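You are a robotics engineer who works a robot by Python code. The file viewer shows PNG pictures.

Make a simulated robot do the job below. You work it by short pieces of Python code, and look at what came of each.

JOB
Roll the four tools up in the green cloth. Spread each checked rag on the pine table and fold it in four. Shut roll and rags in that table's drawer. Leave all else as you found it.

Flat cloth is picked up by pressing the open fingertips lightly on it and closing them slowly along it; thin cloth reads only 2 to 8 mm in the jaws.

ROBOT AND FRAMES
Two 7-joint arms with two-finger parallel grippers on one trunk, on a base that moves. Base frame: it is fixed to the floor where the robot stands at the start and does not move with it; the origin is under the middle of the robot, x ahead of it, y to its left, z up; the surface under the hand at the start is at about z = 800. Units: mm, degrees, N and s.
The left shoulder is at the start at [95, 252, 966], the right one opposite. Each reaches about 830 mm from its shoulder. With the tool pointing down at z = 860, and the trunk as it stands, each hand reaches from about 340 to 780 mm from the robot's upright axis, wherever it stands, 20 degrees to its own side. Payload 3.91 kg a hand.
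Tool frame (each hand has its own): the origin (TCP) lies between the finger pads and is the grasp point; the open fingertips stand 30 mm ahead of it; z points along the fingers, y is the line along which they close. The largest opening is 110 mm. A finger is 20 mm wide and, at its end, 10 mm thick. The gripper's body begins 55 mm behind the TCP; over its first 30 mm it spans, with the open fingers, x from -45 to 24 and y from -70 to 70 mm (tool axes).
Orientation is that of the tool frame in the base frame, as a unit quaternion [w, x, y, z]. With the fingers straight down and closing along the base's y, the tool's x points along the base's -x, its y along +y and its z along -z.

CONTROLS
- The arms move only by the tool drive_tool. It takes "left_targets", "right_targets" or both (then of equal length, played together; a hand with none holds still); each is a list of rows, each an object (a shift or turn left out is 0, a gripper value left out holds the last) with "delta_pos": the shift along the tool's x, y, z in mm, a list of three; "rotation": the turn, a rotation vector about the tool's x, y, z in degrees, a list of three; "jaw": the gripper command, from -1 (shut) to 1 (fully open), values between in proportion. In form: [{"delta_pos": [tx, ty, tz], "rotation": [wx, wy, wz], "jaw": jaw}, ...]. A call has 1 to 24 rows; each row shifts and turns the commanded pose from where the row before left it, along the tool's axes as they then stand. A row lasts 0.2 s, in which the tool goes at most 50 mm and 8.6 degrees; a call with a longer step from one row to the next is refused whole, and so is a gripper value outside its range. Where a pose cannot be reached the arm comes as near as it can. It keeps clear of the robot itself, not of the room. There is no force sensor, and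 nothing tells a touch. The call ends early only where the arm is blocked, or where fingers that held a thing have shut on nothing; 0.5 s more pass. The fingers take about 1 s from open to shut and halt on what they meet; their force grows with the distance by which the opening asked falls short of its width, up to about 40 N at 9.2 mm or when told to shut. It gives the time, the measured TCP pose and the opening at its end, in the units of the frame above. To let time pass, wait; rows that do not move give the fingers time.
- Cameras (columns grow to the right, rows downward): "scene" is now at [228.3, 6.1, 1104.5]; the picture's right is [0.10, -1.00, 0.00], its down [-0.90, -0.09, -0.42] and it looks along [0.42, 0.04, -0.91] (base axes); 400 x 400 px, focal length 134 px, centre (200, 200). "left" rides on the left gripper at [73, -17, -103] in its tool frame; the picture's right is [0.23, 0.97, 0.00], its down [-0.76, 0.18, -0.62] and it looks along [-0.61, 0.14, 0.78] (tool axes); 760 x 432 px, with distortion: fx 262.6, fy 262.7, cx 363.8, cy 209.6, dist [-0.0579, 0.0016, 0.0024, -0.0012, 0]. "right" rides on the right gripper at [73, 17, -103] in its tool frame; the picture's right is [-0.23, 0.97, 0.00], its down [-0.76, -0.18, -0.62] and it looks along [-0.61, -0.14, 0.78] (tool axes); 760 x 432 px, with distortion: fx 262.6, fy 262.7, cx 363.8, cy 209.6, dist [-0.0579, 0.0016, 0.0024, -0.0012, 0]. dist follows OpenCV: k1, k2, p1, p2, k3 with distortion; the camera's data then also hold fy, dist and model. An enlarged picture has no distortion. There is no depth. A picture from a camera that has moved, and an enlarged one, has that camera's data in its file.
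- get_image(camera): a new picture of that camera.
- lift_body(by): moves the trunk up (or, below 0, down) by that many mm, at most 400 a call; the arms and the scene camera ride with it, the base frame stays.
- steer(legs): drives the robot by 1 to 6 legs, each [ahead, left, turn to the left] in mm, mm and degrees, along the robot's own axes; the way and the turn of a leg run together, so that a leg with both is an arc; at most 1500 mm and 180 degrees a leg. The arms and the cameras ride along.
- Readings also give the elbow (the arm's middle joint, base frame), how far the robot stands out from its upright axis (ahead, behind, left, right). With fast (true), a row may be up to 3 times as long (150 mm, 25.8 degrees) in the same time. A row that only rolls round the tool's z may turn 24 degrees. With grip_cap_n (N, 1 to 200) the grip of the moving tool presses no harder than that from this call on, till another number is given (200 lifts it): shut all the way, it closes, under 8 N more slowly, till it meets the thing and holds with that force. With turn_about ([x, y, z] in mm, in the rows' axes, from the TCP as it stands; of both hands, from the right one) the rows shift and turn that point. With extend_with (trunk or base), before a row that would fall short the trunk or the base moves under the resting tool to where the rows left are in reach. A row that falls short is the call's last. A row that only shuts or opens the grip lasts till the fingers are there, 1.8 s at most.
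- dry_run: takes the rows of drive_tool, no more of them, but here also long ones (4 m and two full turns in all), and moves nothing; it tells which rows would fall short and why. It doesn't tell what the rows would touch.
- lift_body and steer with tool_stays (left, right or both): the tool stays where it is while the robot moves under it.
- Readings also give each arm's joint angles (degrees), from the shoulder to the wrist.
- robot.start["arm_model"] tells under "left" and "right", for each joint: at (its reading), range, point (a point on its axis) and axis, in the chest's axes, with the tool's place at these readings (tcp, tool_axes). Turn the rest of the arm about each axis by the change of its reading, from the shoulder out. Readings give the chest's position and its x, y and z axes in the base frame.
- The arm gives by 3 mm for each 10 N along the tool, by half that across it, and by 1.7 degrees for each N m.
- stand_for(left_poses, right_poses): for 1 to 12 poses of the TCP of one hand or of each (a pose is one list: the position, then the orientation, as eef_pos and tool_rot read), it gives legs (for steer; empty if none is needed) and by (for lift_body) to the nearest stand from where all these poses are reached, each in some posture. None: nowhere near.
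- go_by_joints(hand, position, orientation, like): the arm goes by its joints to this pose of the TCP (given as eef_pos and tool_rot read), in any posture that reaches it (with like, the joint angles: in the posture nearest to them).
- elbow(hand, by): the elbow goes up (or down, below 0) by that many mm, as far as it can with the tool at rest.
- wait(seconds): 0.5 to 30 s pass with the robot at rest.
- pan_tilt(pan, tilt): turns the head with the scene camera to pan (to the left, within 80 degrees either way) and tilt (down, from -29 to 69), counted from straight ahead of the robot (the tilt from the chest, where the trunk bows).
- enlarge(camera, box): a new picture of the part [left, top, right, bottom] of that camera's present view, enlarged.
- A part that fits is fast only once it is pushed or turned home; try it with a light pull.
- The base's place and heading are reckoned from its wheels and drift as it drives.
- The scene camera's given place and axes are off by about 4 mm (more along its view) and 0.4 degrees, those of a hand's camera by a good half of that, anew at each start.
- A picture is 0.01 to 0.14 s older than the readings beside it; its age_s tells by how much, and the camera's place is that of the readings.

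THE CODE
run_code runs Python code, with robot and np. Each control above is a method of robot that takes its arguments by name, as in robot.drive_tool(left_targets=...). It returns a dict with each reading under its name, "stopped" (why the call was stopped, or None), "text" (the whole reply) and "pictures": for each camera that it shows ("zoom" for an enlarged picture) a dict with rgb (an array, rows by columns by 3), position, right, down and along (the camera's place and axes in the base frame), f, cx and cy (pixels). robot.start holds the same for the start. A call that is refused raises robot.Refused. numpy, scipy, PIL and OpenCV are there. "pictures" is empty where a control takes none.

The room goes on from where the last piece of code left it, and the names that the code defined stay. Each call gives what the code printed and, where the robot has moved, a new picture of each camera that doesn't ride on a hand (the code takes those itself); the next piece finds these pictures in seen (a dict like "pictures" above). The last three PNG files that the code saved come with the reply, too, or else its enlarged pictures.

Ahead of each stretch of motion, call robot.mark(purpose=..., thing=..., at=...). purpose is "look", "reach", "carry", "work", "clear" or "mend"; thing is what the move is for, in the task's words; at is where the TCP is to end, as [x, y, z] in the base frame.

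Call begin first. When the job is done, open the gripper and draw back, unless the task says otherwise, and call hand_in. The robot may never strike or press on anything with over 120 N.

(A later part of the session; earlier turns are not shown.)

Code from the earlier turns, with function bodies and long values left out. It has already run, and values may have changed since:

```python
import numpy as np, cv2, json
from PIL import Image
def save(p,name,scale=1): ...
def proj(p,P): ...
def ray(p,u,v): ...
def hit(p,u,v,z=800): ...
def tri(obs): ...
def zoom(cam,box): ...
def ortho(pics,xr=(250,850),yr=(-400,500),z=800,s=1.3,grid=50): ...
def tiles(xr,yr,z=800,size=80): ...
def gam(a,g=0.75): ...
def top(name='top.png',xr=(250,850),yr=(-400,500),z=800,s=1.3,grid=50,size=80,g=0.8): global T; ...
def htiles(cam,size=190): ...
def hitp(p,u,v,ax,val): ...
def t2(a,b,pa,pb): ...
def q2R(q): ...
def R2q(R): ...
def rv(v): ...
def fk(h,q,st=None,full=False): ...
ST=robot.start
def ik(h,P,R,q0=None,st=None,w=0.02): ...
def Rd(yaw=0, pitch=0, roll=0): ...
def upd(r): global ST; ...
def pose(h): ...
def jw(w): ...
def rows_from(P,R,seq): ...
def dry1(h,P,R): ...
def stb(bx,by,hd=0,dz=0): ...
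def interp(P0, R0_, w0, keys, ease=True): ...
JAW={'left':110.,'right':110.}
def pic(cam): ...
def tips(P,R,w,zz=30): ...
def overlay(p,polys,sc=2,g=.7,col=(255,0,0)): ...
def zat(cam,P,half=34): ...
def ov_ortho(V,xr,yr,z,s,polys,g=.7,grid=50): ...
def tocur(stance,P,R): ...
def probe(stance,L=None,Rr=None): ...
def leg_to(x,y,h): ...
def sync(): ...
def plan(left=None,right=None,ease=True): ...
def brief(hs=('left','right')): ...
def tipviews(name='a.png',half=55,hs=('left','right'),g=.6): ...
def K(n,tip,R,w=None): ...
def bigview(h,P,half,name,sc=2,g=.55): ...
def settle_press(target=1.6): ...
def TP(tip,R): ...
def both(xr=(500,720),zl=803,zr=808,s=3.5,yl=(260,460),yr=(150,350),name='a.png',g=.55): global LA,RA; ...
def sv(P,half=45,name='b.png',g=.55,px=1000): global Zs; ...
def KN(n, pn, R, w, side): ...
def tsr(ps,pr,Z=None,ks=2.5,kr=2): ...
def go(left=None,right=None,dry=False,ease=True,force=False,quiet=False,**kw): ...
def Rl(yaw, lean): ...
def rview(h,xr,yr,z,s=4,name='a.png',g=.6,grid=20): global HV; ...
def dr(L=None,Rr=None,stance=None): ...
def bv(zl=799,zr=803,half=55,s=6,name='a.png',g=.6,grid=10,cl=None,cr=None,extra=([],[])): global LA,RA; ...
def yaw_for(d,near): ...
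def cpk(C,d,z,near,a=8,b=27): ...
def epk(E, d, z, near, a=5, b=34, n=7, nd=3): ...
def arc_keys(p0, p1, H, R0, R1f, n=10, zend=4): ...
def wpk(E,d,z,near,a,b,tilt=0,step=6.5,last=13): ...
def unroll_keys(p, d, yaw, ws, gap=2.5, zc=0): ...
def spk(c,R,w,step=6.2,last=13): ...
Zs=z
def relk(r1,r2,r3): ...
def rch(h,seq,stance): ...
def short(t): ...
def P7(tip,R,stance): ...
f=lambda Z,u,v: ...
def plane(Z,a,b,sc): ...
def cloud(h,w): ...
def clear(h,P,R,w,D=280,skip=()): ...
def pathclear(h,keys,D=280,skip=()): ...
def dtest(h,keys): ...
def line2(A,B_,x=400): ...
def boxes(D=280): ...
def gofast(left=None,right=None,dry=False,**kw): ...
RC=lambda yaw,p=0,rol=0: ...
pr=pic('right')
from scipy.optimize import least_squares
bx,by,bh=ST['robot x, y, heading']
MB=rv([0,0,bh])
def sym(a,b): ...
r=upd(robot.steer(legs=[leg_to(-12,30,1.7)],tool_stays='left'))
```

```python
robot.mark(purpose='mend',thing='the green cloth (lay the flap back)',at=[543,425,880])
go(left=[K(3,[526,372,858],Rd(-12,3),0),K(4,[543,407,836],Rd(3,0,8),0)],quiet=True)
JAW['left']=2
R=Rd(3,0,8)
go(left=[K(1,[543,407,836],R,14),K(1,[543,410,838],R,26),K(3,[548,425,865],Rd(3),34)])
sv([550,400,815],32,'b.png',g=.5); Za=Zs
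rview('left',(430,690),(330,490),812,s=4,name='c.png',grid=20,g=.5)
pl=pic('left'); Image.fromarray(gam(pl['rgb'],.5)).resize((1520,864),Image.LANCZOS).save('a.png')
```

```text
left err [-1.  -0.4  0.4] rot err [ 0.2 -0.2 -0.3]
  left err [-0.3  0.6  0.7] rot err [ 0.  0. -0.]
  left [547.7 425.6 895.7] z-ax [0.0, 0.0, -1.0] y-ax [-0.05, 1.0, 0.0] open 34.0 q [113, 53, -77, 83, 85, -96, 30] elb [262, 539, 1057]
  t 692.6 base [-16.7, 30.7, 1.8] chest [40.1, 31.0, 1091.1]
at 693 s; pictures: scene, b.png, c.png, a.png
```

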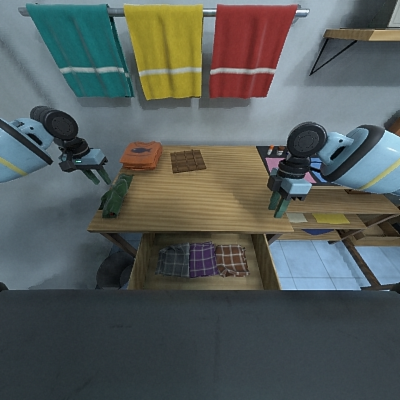

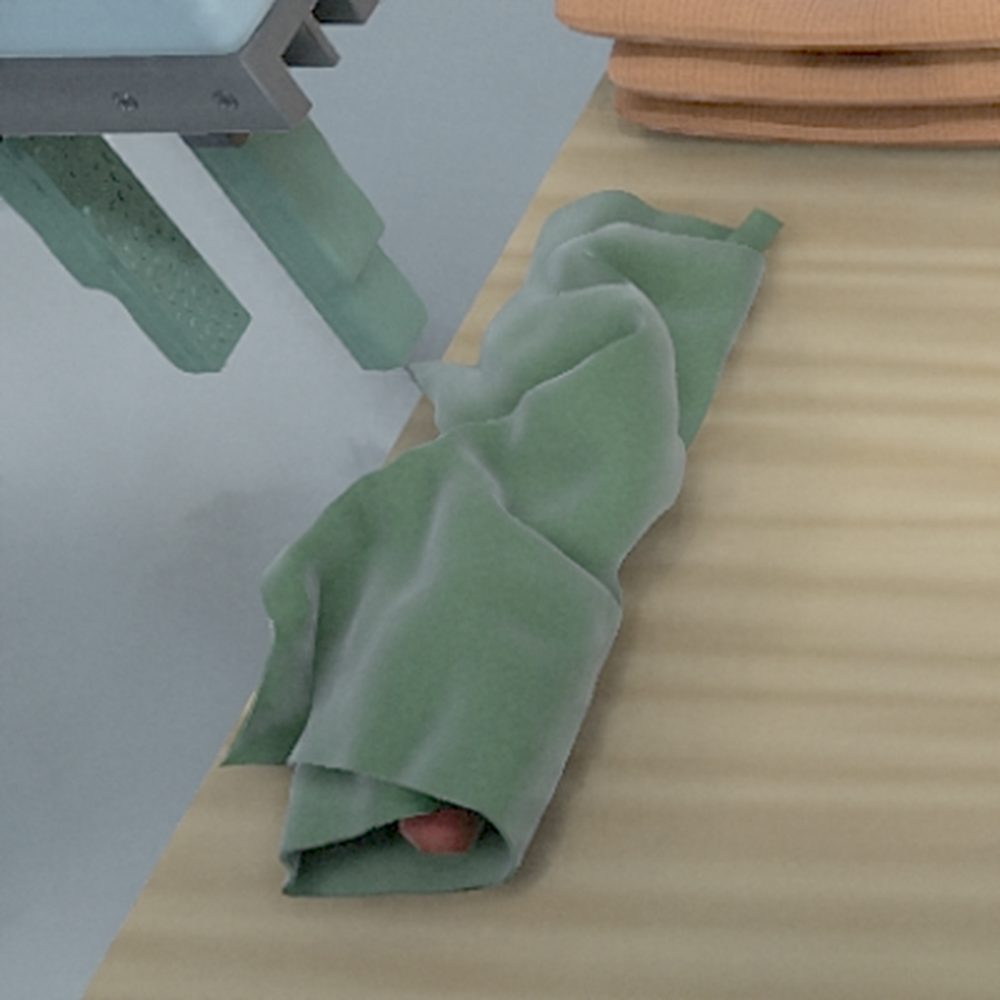

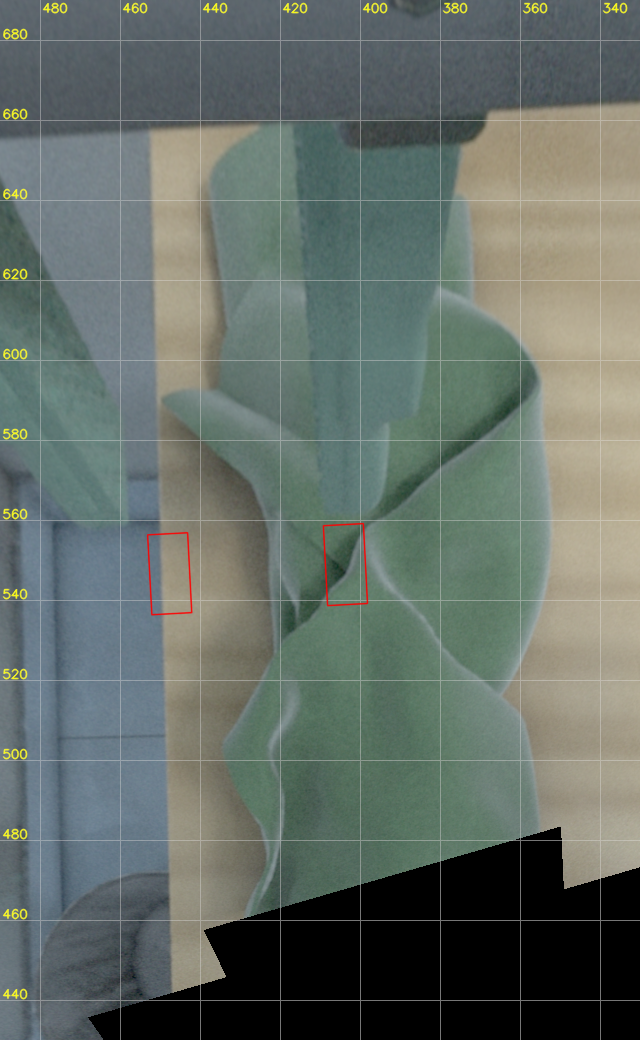

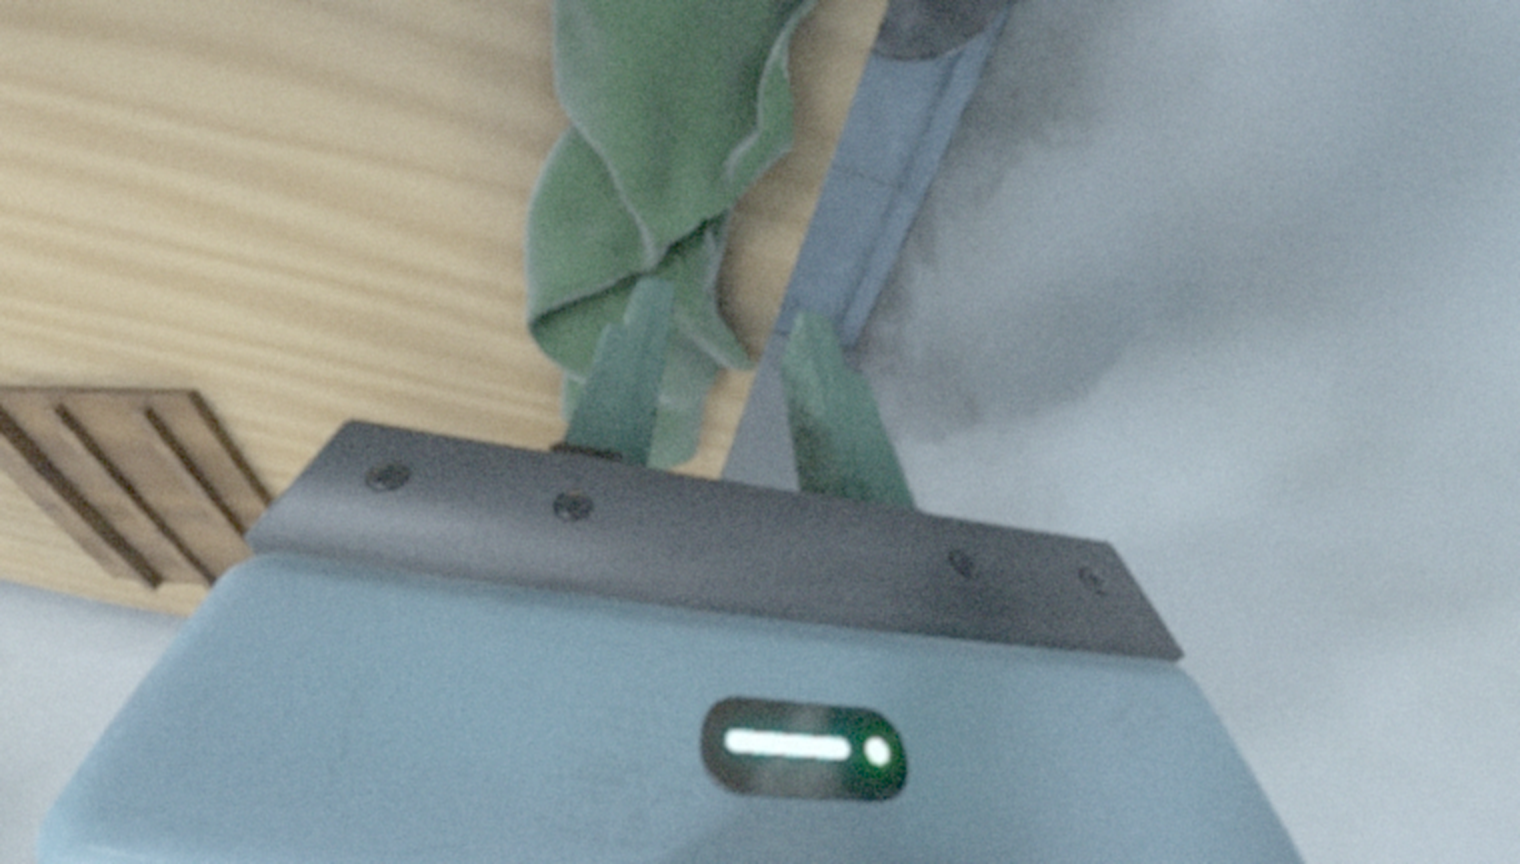

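```python
zl=bigview('left',[575,430,815],45,'a.png',sc=2,g=.5)
sv([570,425,820],12,'b.png',g=.5); Zc=Zs
print(zl['position'],Zc['position'])
```

```text
[475.9 404.2 998.8] [ 192.5   36.3 1242. ]
at 693 s; pictures: a.png, b.png
```

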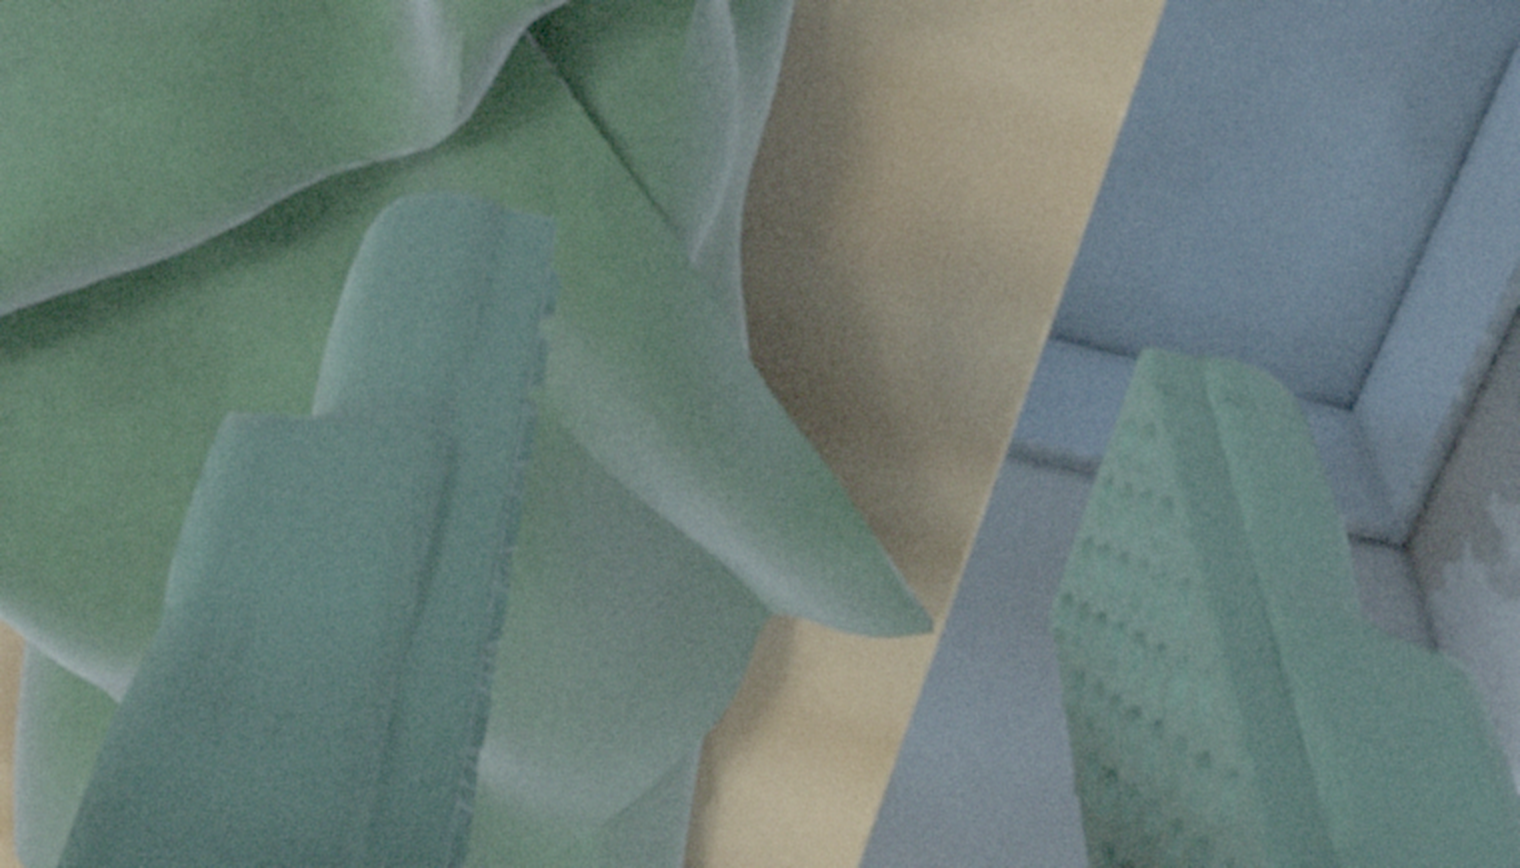

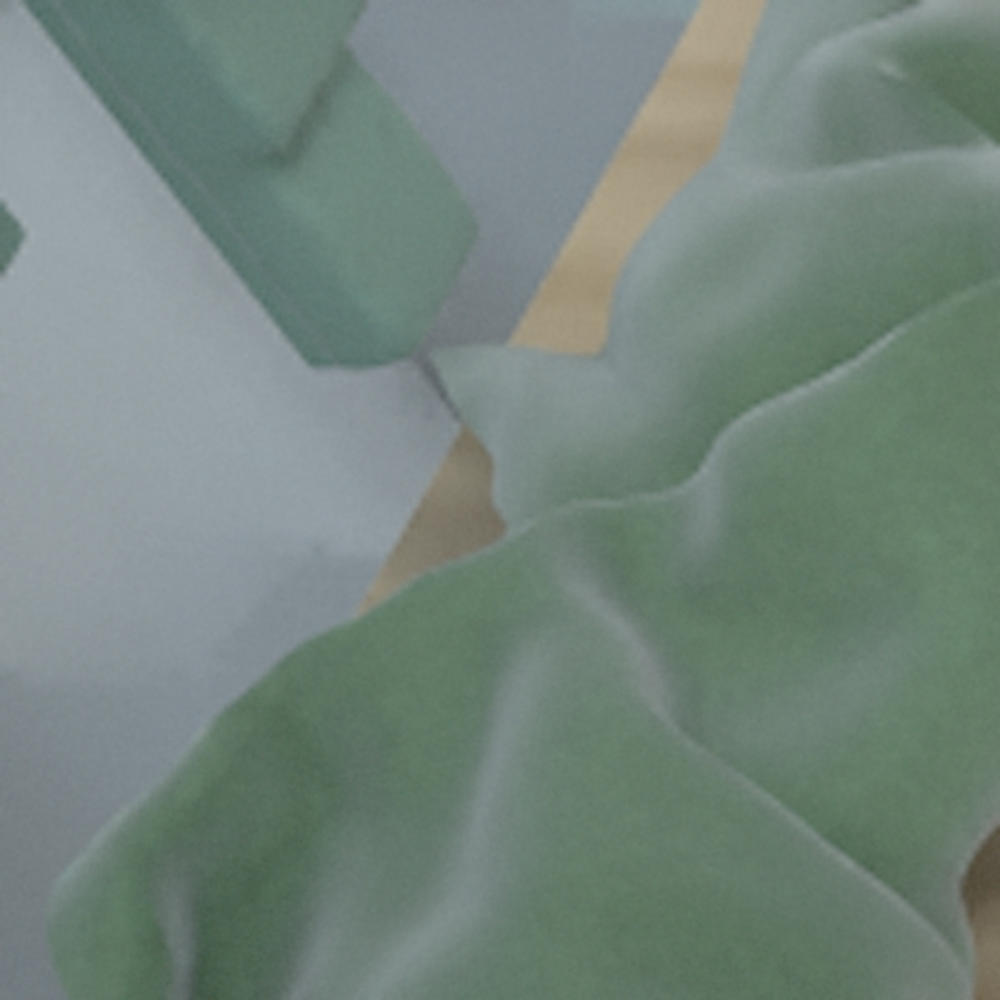

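```python
X,e=tri([(zl,933/2,628/2),f(Zc,430,351)]); print('tip',X,e)
for z in (815,825,835): print(z,[np.round(hit(zl,u/2,v/2,z),1).tolist() for u,v in ((933,628),(775,613),(752,358),(690,255),(560,400))])
```

```text
tip [591.4 446.6 818.9] [5.151311919296799, 5.151311919296728]
815 [[588.2, 449.0, 815.0], [590.6, 435.2, 815.0], [567.4, 426.7, 815.0], [560.1, 419.5, 815.0], [575.5, 412.4, 815.0]]
825 [[582.1, 446.6, 825.0], [584.4, 433.5, 825.0], [562.4, 425.4, 825.0], [555.5, 418.7, 825.0], [570.1, 412.0, 825.0]]
835 [[576.0, 444.1, 835.0], [578.1, 431.8, 835.0], [557.4, 424.2, 835.0], [550.9, 417.9, 835.0], [564.7, 411.5, 835.0]]
at 693 s; pictures: none, as the robot has not moved
```

```python
robot.mark(purpose='mend',thing="the green cloth (take the flap's far corner)",at=[584,444,833])
JAW['left']=34
go(left=[K(7,[578,445,850],Rd(-62),34),K(4,[584,445,828],Rd(-92),34)])
rview('left',(530,650),(390,480),815,s=7,name='a.png',grid=10,g=.5)
sv([580,435,815],16,'b.png',g=.5); Zc=Zs
```

```text
stretched 1.15 rows 13
  left err [-0.6 -0.5  0.3] rot err [-0.2  0.  -0.1]
  left [583.4 444.5 858.3] z-ax [-0.0, -0.0, -1.0] y-ax [1.0, -0.04, 0.0] open 34.0 q [112, 48, -79, 70, 83, -91, -73] elb [284, 518, 1045]
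  t 695.6 base [-16.7, 30.7, 1.8] chest [40.4, 31.1, 1089.9]
at 696 s; pictures: scene, a.png, b.png
```

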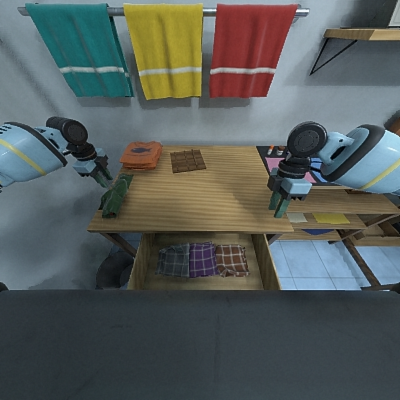

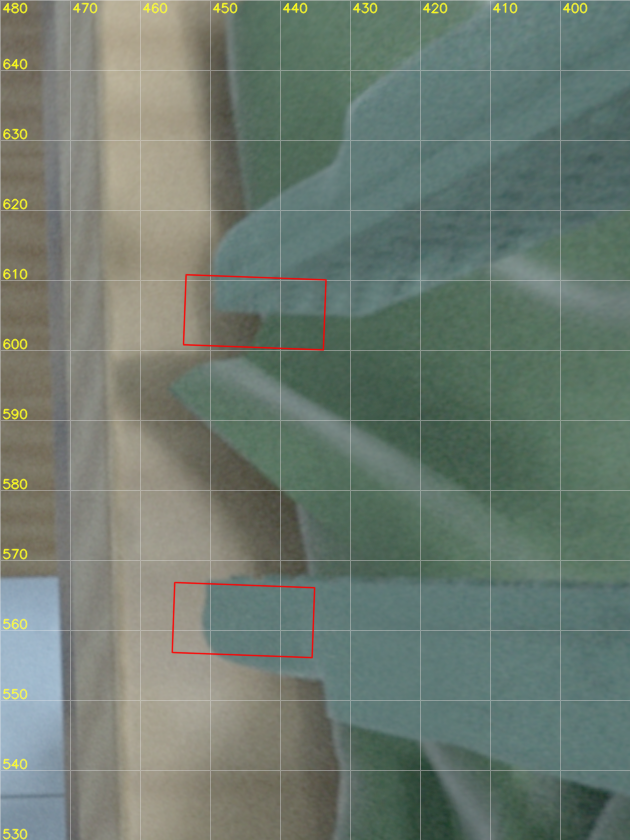

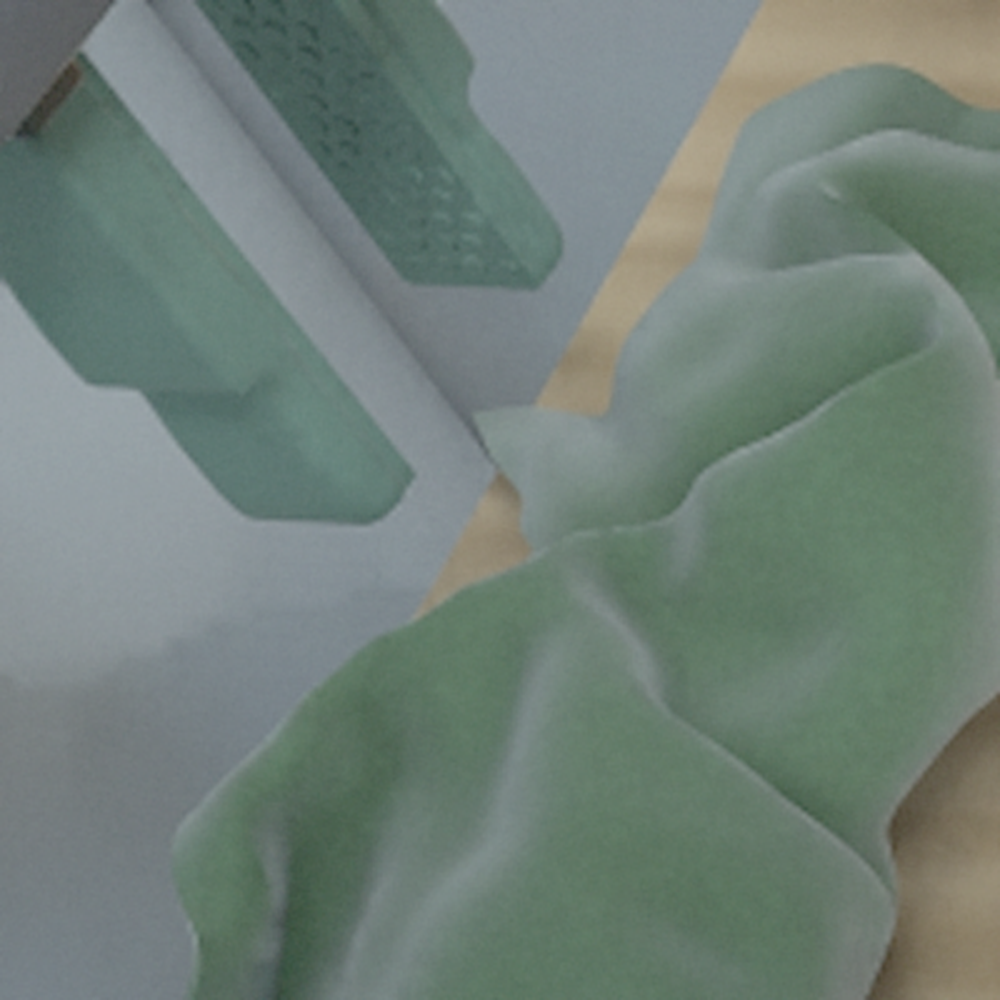

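```python
R=Rd(-92); c=np.array([588,446.5,798.5])
go(left=[K(2,c+[0,1,12],R,34),K(2,c,R,34)],quiet=True)
tipviews('c.png',50,('left',),g=.5)
go(left=spk(c,R,34),ease=False,grip_cap_n=20)
tipviews('a.png',50,('left',),g=.5)
sv([580,435,815],16,'b.png',g=.5); Zc=Zs
```

```text
left err [-0.5 -0.1  0.3] rot err [0.  0.  0.1]
  left err [-0.8 -0.1 -0.1] rot err [0.  0.  0.1]
  left [587.2 446.4 829.9] z-ax [0.0, 0.0, -1.0] y-ax [1.0, -0.03, 0.0] open 1.7 q [110, 47, -81, 67, 83, -88, -74] elb [287, 514, 1037]
  t 700.1 base [-16.6, 30.7, 1.8] chest [40.3, 31.1, 1090.9]
at 701 s; pictures: scene, c.png, a.png, b.png
```

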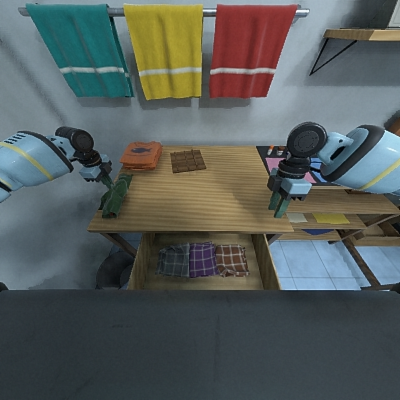

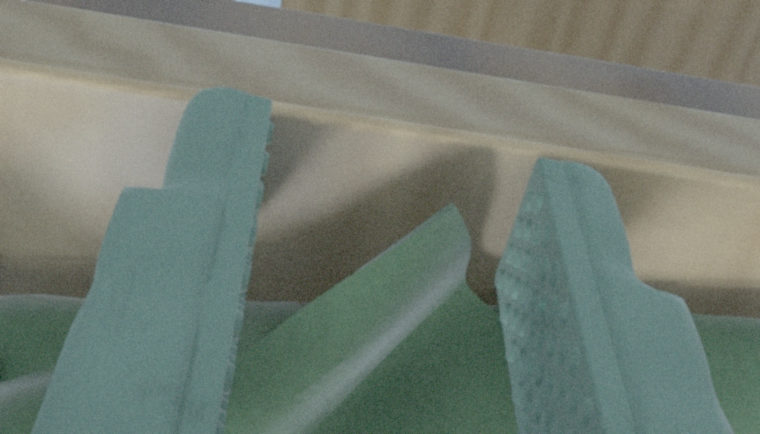

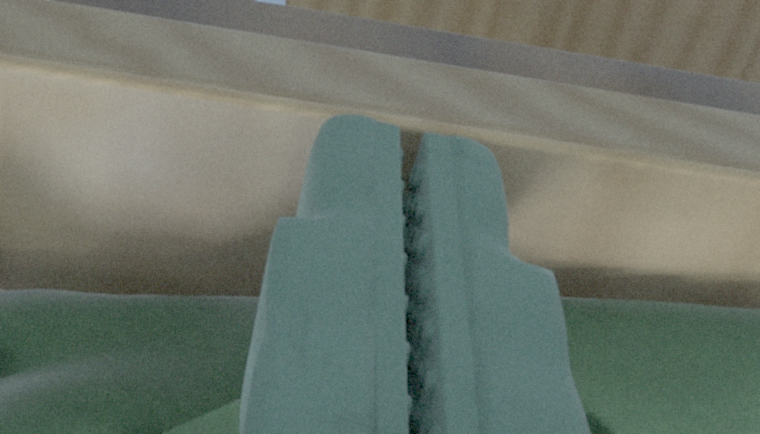

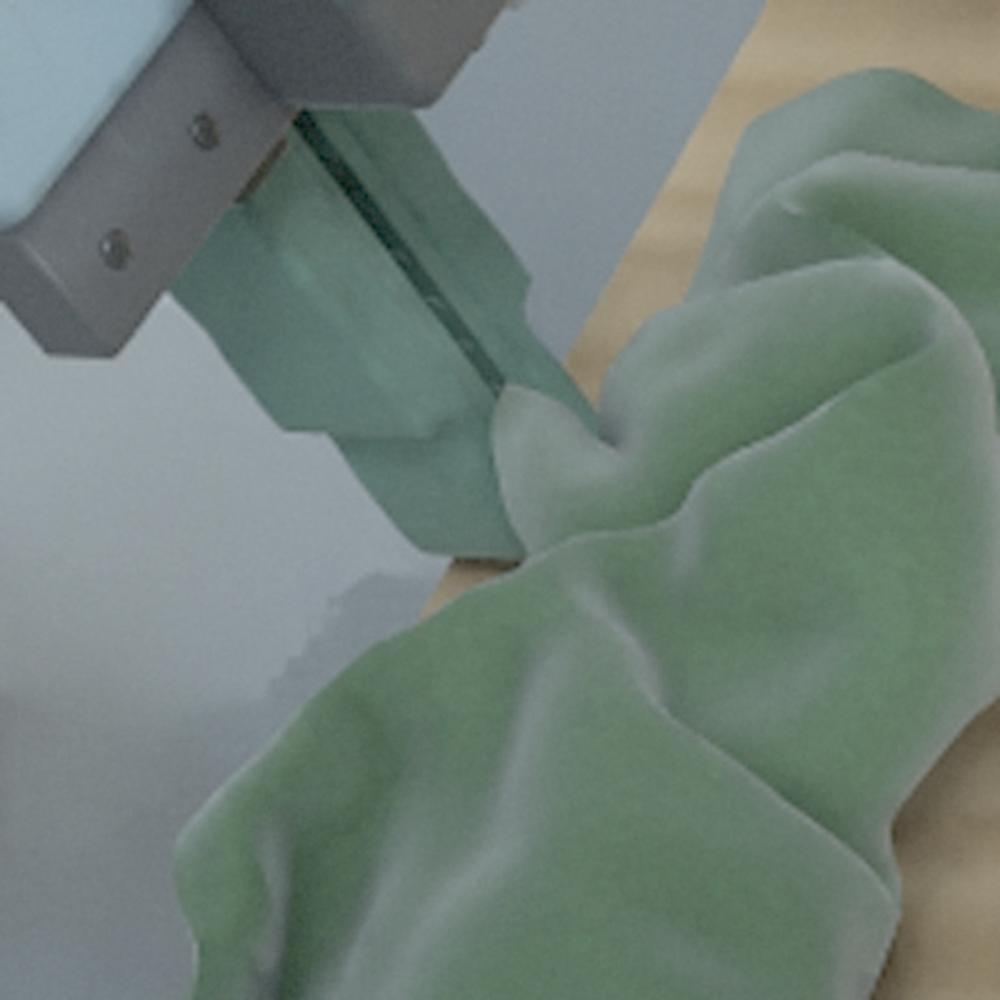

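```python
robot.mark(purpose='mend',thing='the green cloth (open the outer flap)',at=[628,255,850])
go(left=[K(4,[592,441,838],Rd(-62),0),K(5,[612,388,880],Rd(-20),0),K(6,[630,318,862],Rd(28),0),K(4,[628,255,820],Rd(55),0)])
sv([560,350,815],42,'b.png',g=.5); Za=Zs
pl=pic('left'); Image.fromarray(gam(pl['rgb'],.5)).resize((1520,864),Image.LANCZOS).save('a.png')
```

```text
left err [-0.5 -0.2 -0.4] rot err [0.  0.  0.1]
  left [627.5 254.8 849.6] z-ax [0.0, 0.0, -1.0] y-ax [-0.82, 0.57, 0.0] open 1.7 q [111, 24, -77, 62, 78, -93, 89] elb [357, 403, 1030]
  t 705.6 base [-16.6, 30.7, 1.8] chest [40.3, 31.2, 1091.0]
at 706 s; pictures: scene, b.png, a.png
```

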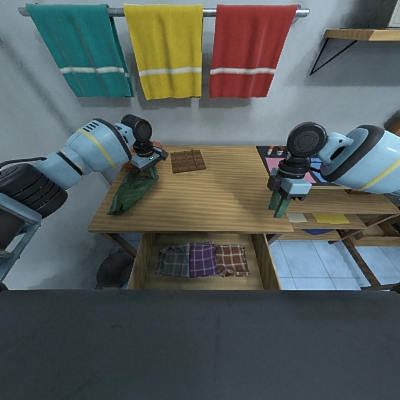

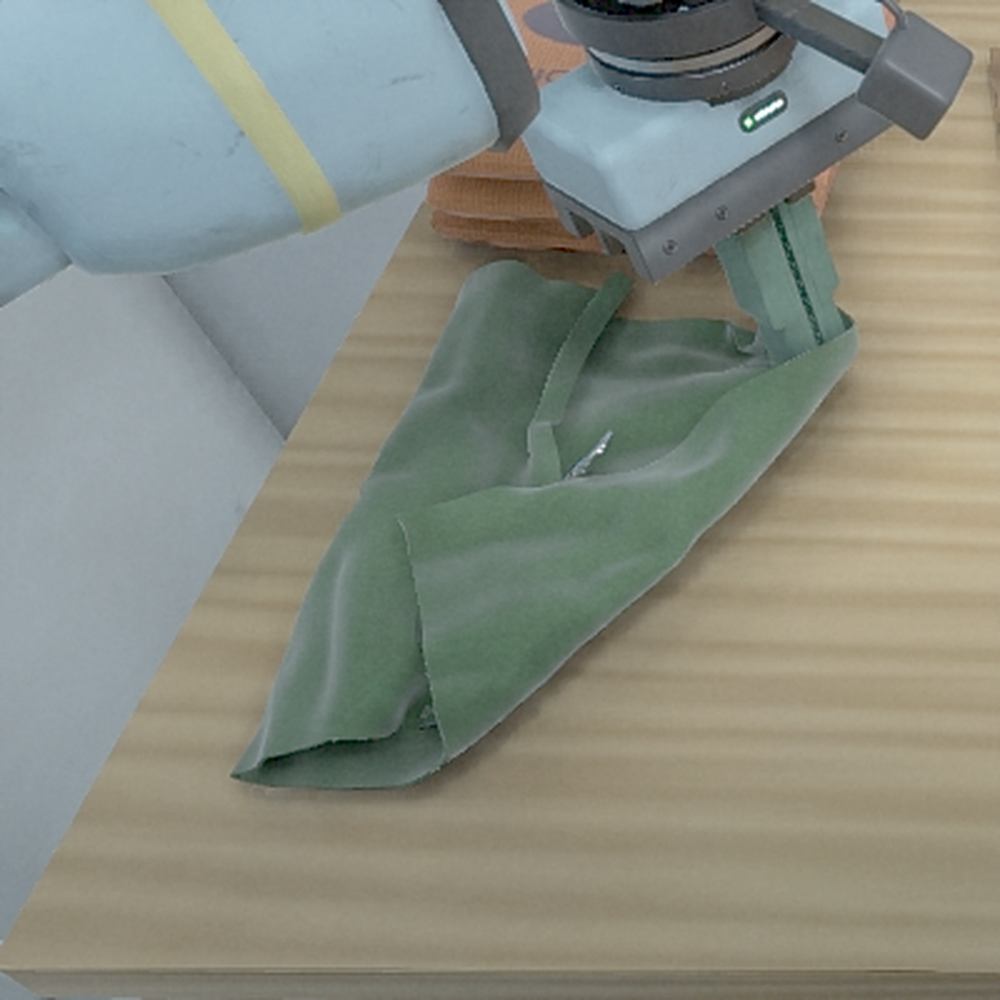

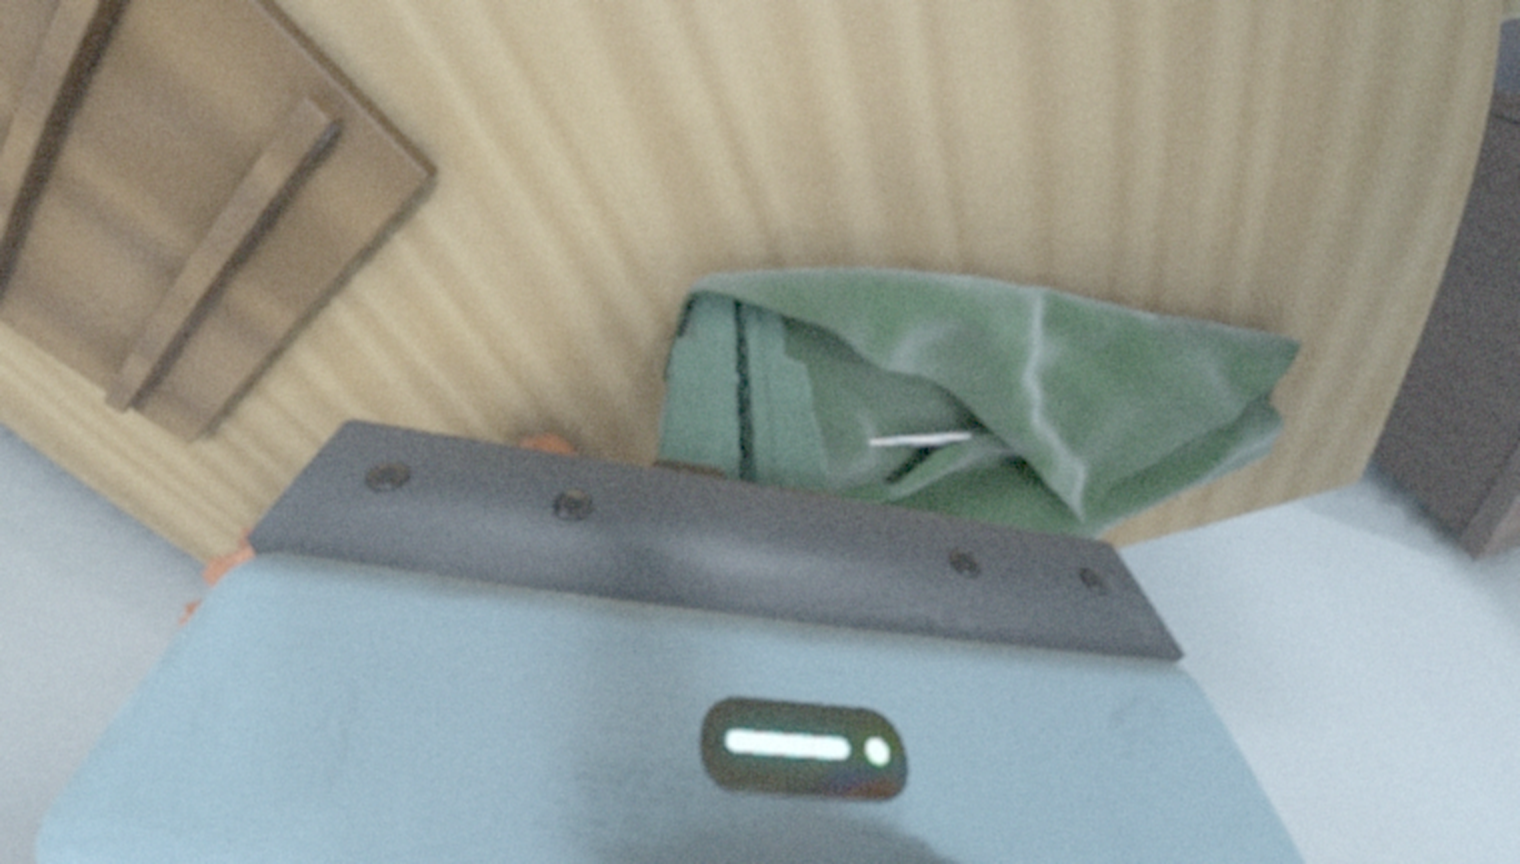

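```python
robot.mark(purpose='mend',thing='the green cloth (draw it to the middle of the table)',at=[575,-25,843])
kl=[K(6,[612,150,814],Rd(55,0,-6),0),K(9,[578,-35,814],Rd(50,0,-18),0)]
kr=[K(8,[470,-265,885],Rd(92),30)]
go(left=kl,right=kr)
top('b.png',xr=(400,760),yr=(-120,300),z=805,s=2.5,grid=20,size=50,g=.5)
pl=pic('left'); Image.fromarray(gam(pl['rgb'],.5)).resize((1520,864),Image.LANCZOS).save('a.png')
```

```text
left err [-1.3 -0.2 -0.2] rot err [ 0.1 -0.1  0.1]
  right err [-0.5  0.   0.2] rot err [ 0.1  0.1 -0.1]
  left [576.7 -25.9 842.3] z-ax [0.0, -0.31, -0.95] y-ax [-0.77, 0.61, -0.2] open 1.7 q [107, 0, -74, 59, 80, -81, 104] elb [374, 264, 1004]
  right [ 469.5 -265.   915.2] z-ax [-0.0, 0.0, -1.0] y-ax [-1.0, -0.03, 0.0] open 30.3 q [114, 61, -76, 112, 90, -98, -39] elb [262, -490, 1063]
  t 709.2 base [-16.6, 30.7, 1.8] chest [40.4, 31.1, 1090.4]
at 709 s; pictures: scene, b.png, a.png
```

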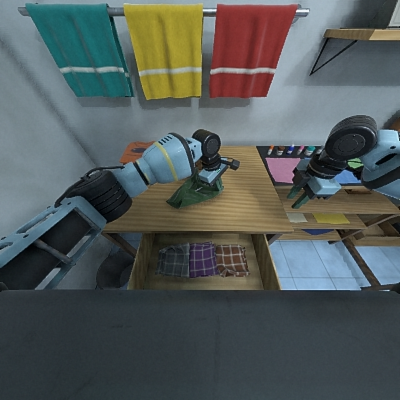

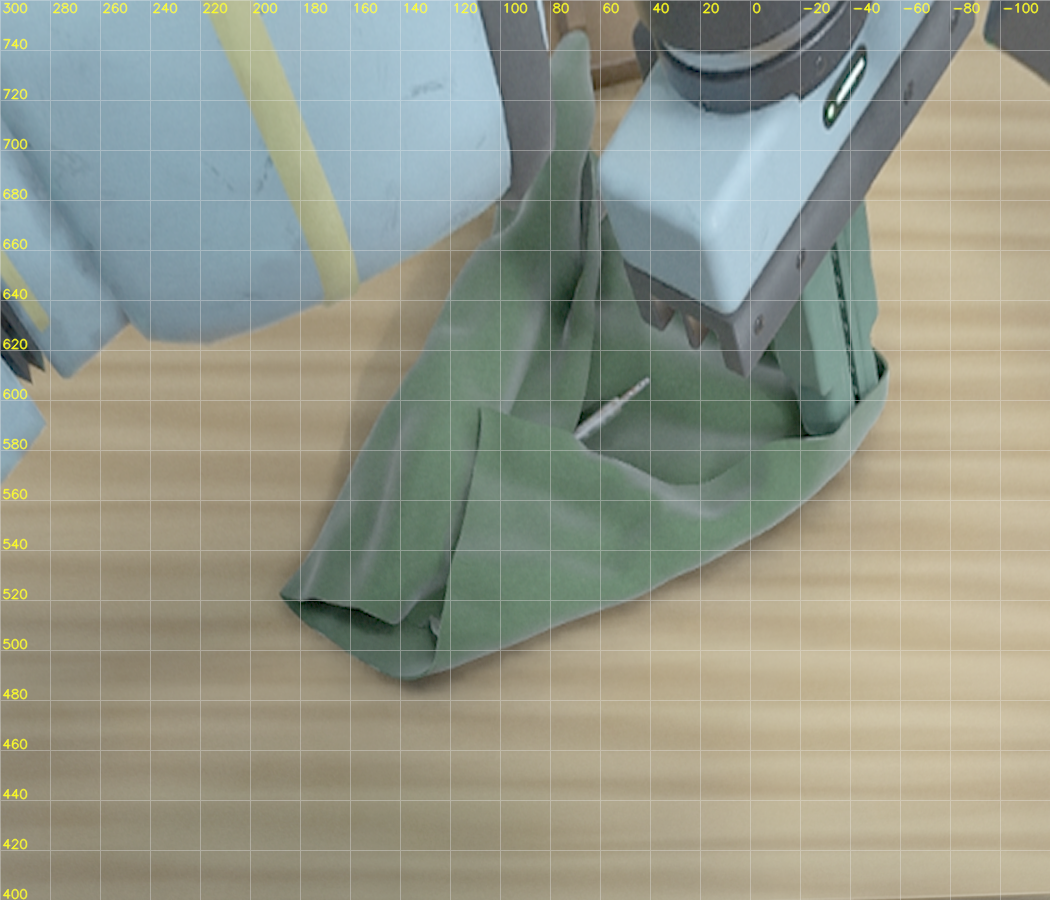

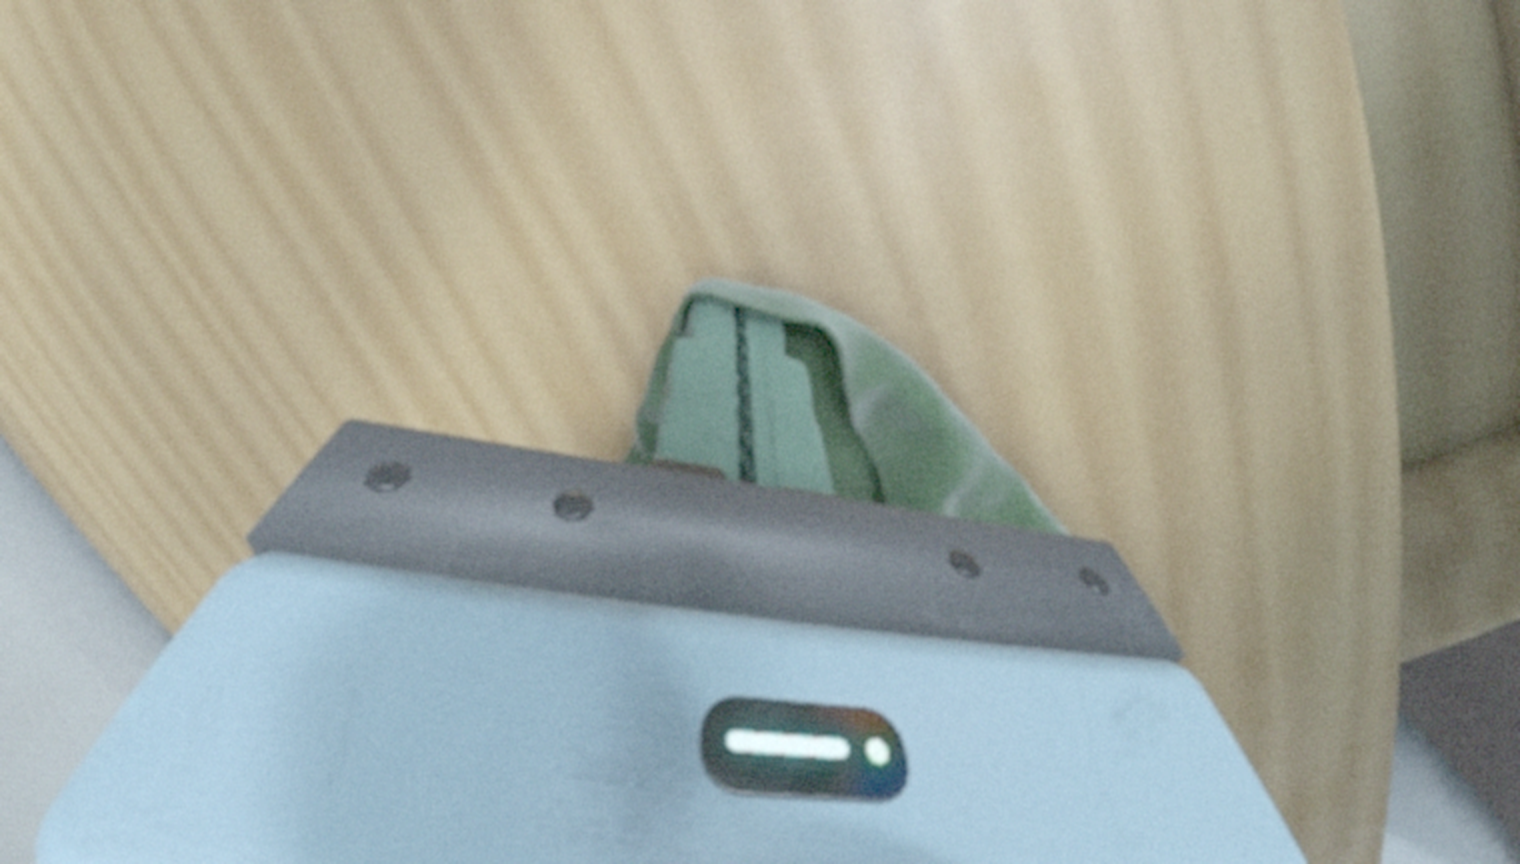

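```python
robot.mark(purpose='mend',thing='the green cloth (turn it square)',at=[420,-45,841])
kl=[K(5,[515,-88,814],Rd(42,0,-20),0),K(4,[455,-85,813],Rd(28,0,-19),0),K(3,[420,-58,812],Rd(15,0,-16),0)]
go(left=kl)
top('b.png',xr=(380,740),yr=(-140,280),z=805,s=2.5,grid=20,size=50,g=.5)
pl=pic('left'); pr=pic('right'); Image.fromarray(np.vstack([gam(pl['rgb'],.5),gam(pr['rgb'],.5)])).resize((1140,1296),Image.LANCZOS).save('a.png')
```

```text
left err [-0.3  0.  -0.8] rot err [-0.1  0.2 -0.3]
  left [419.7 -49.7 840. ] z-ax [-0.0, -0.28, -0.96] y-ax [-0.25, 0.93, -0.27] open 1.7 q [104, 7, -82, 97, 75, -82, 100] elb [369, 305, 988]
  t 712.3 base [-16.6, 30.7, 1.8] chest [40.0, 30.9, 1091.7]
at 713 s; pictures: scene, b.png, a.png
```

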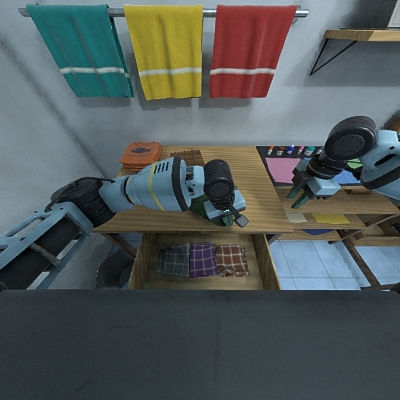

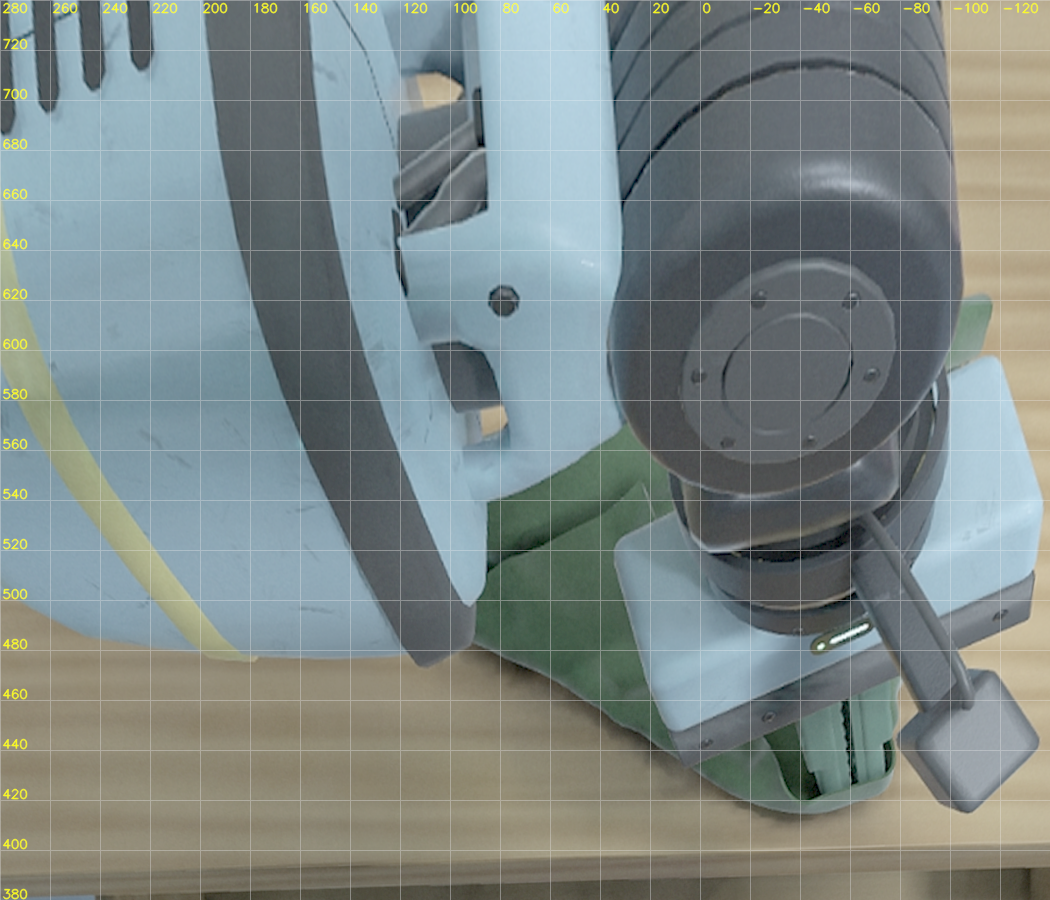

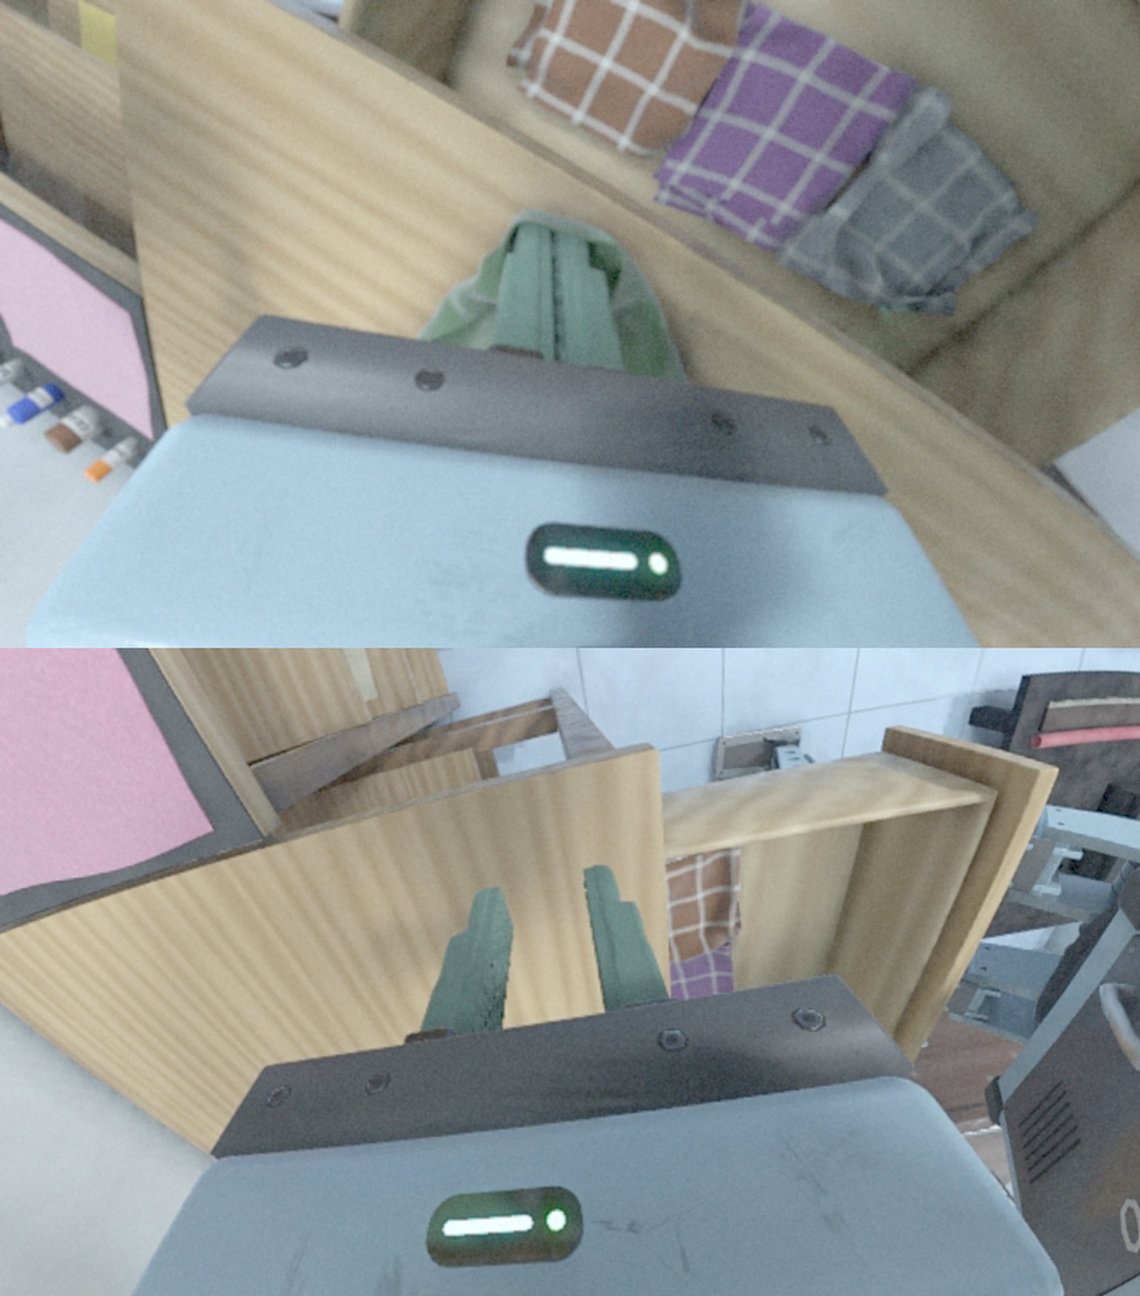

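```python
robot.mark(purpose='clear',thing='the green cloth',at=[470,190,910])
R=Rd(15,0,-16); JAW['left']=1.7
go(left=[K(2,[420,-58,806],R,0),K(1,[420,-58,806],R,13),K(1,[420,-58,808],R,18),K(3,[416,-48,858],Rd(12,0,-14),20),K(7,[440,90,890],Rd(-35,0,-5),30),K(7,[480,200,885],Rd(-88),30)])
top('b.png',xr=(380,700),yr=(-160,180),z=805,s=3,grid=20,size=40,g=.5)
sv([520,0,810],42,'c.png',g=.5); Za=Zs
```

```text
left err [-0.5 -0.1 -0.6] rot err [-0.1  0.2 -0.2]
  left [479.5 199.9 914.4] z-ax [-0.0, -0.0, -1.0] y-ax [1.0, 0.03, -0.0] open 29.9 q [115, 36, -78, 104, 88, -99, -22] elb [329, 465, 1057]
  t 717.8 base [-16.7, 30.7, 1.8] chest [40.5, 30.9, 1090.5]
at 718 s; pictures: scene, b.png, c.png
```

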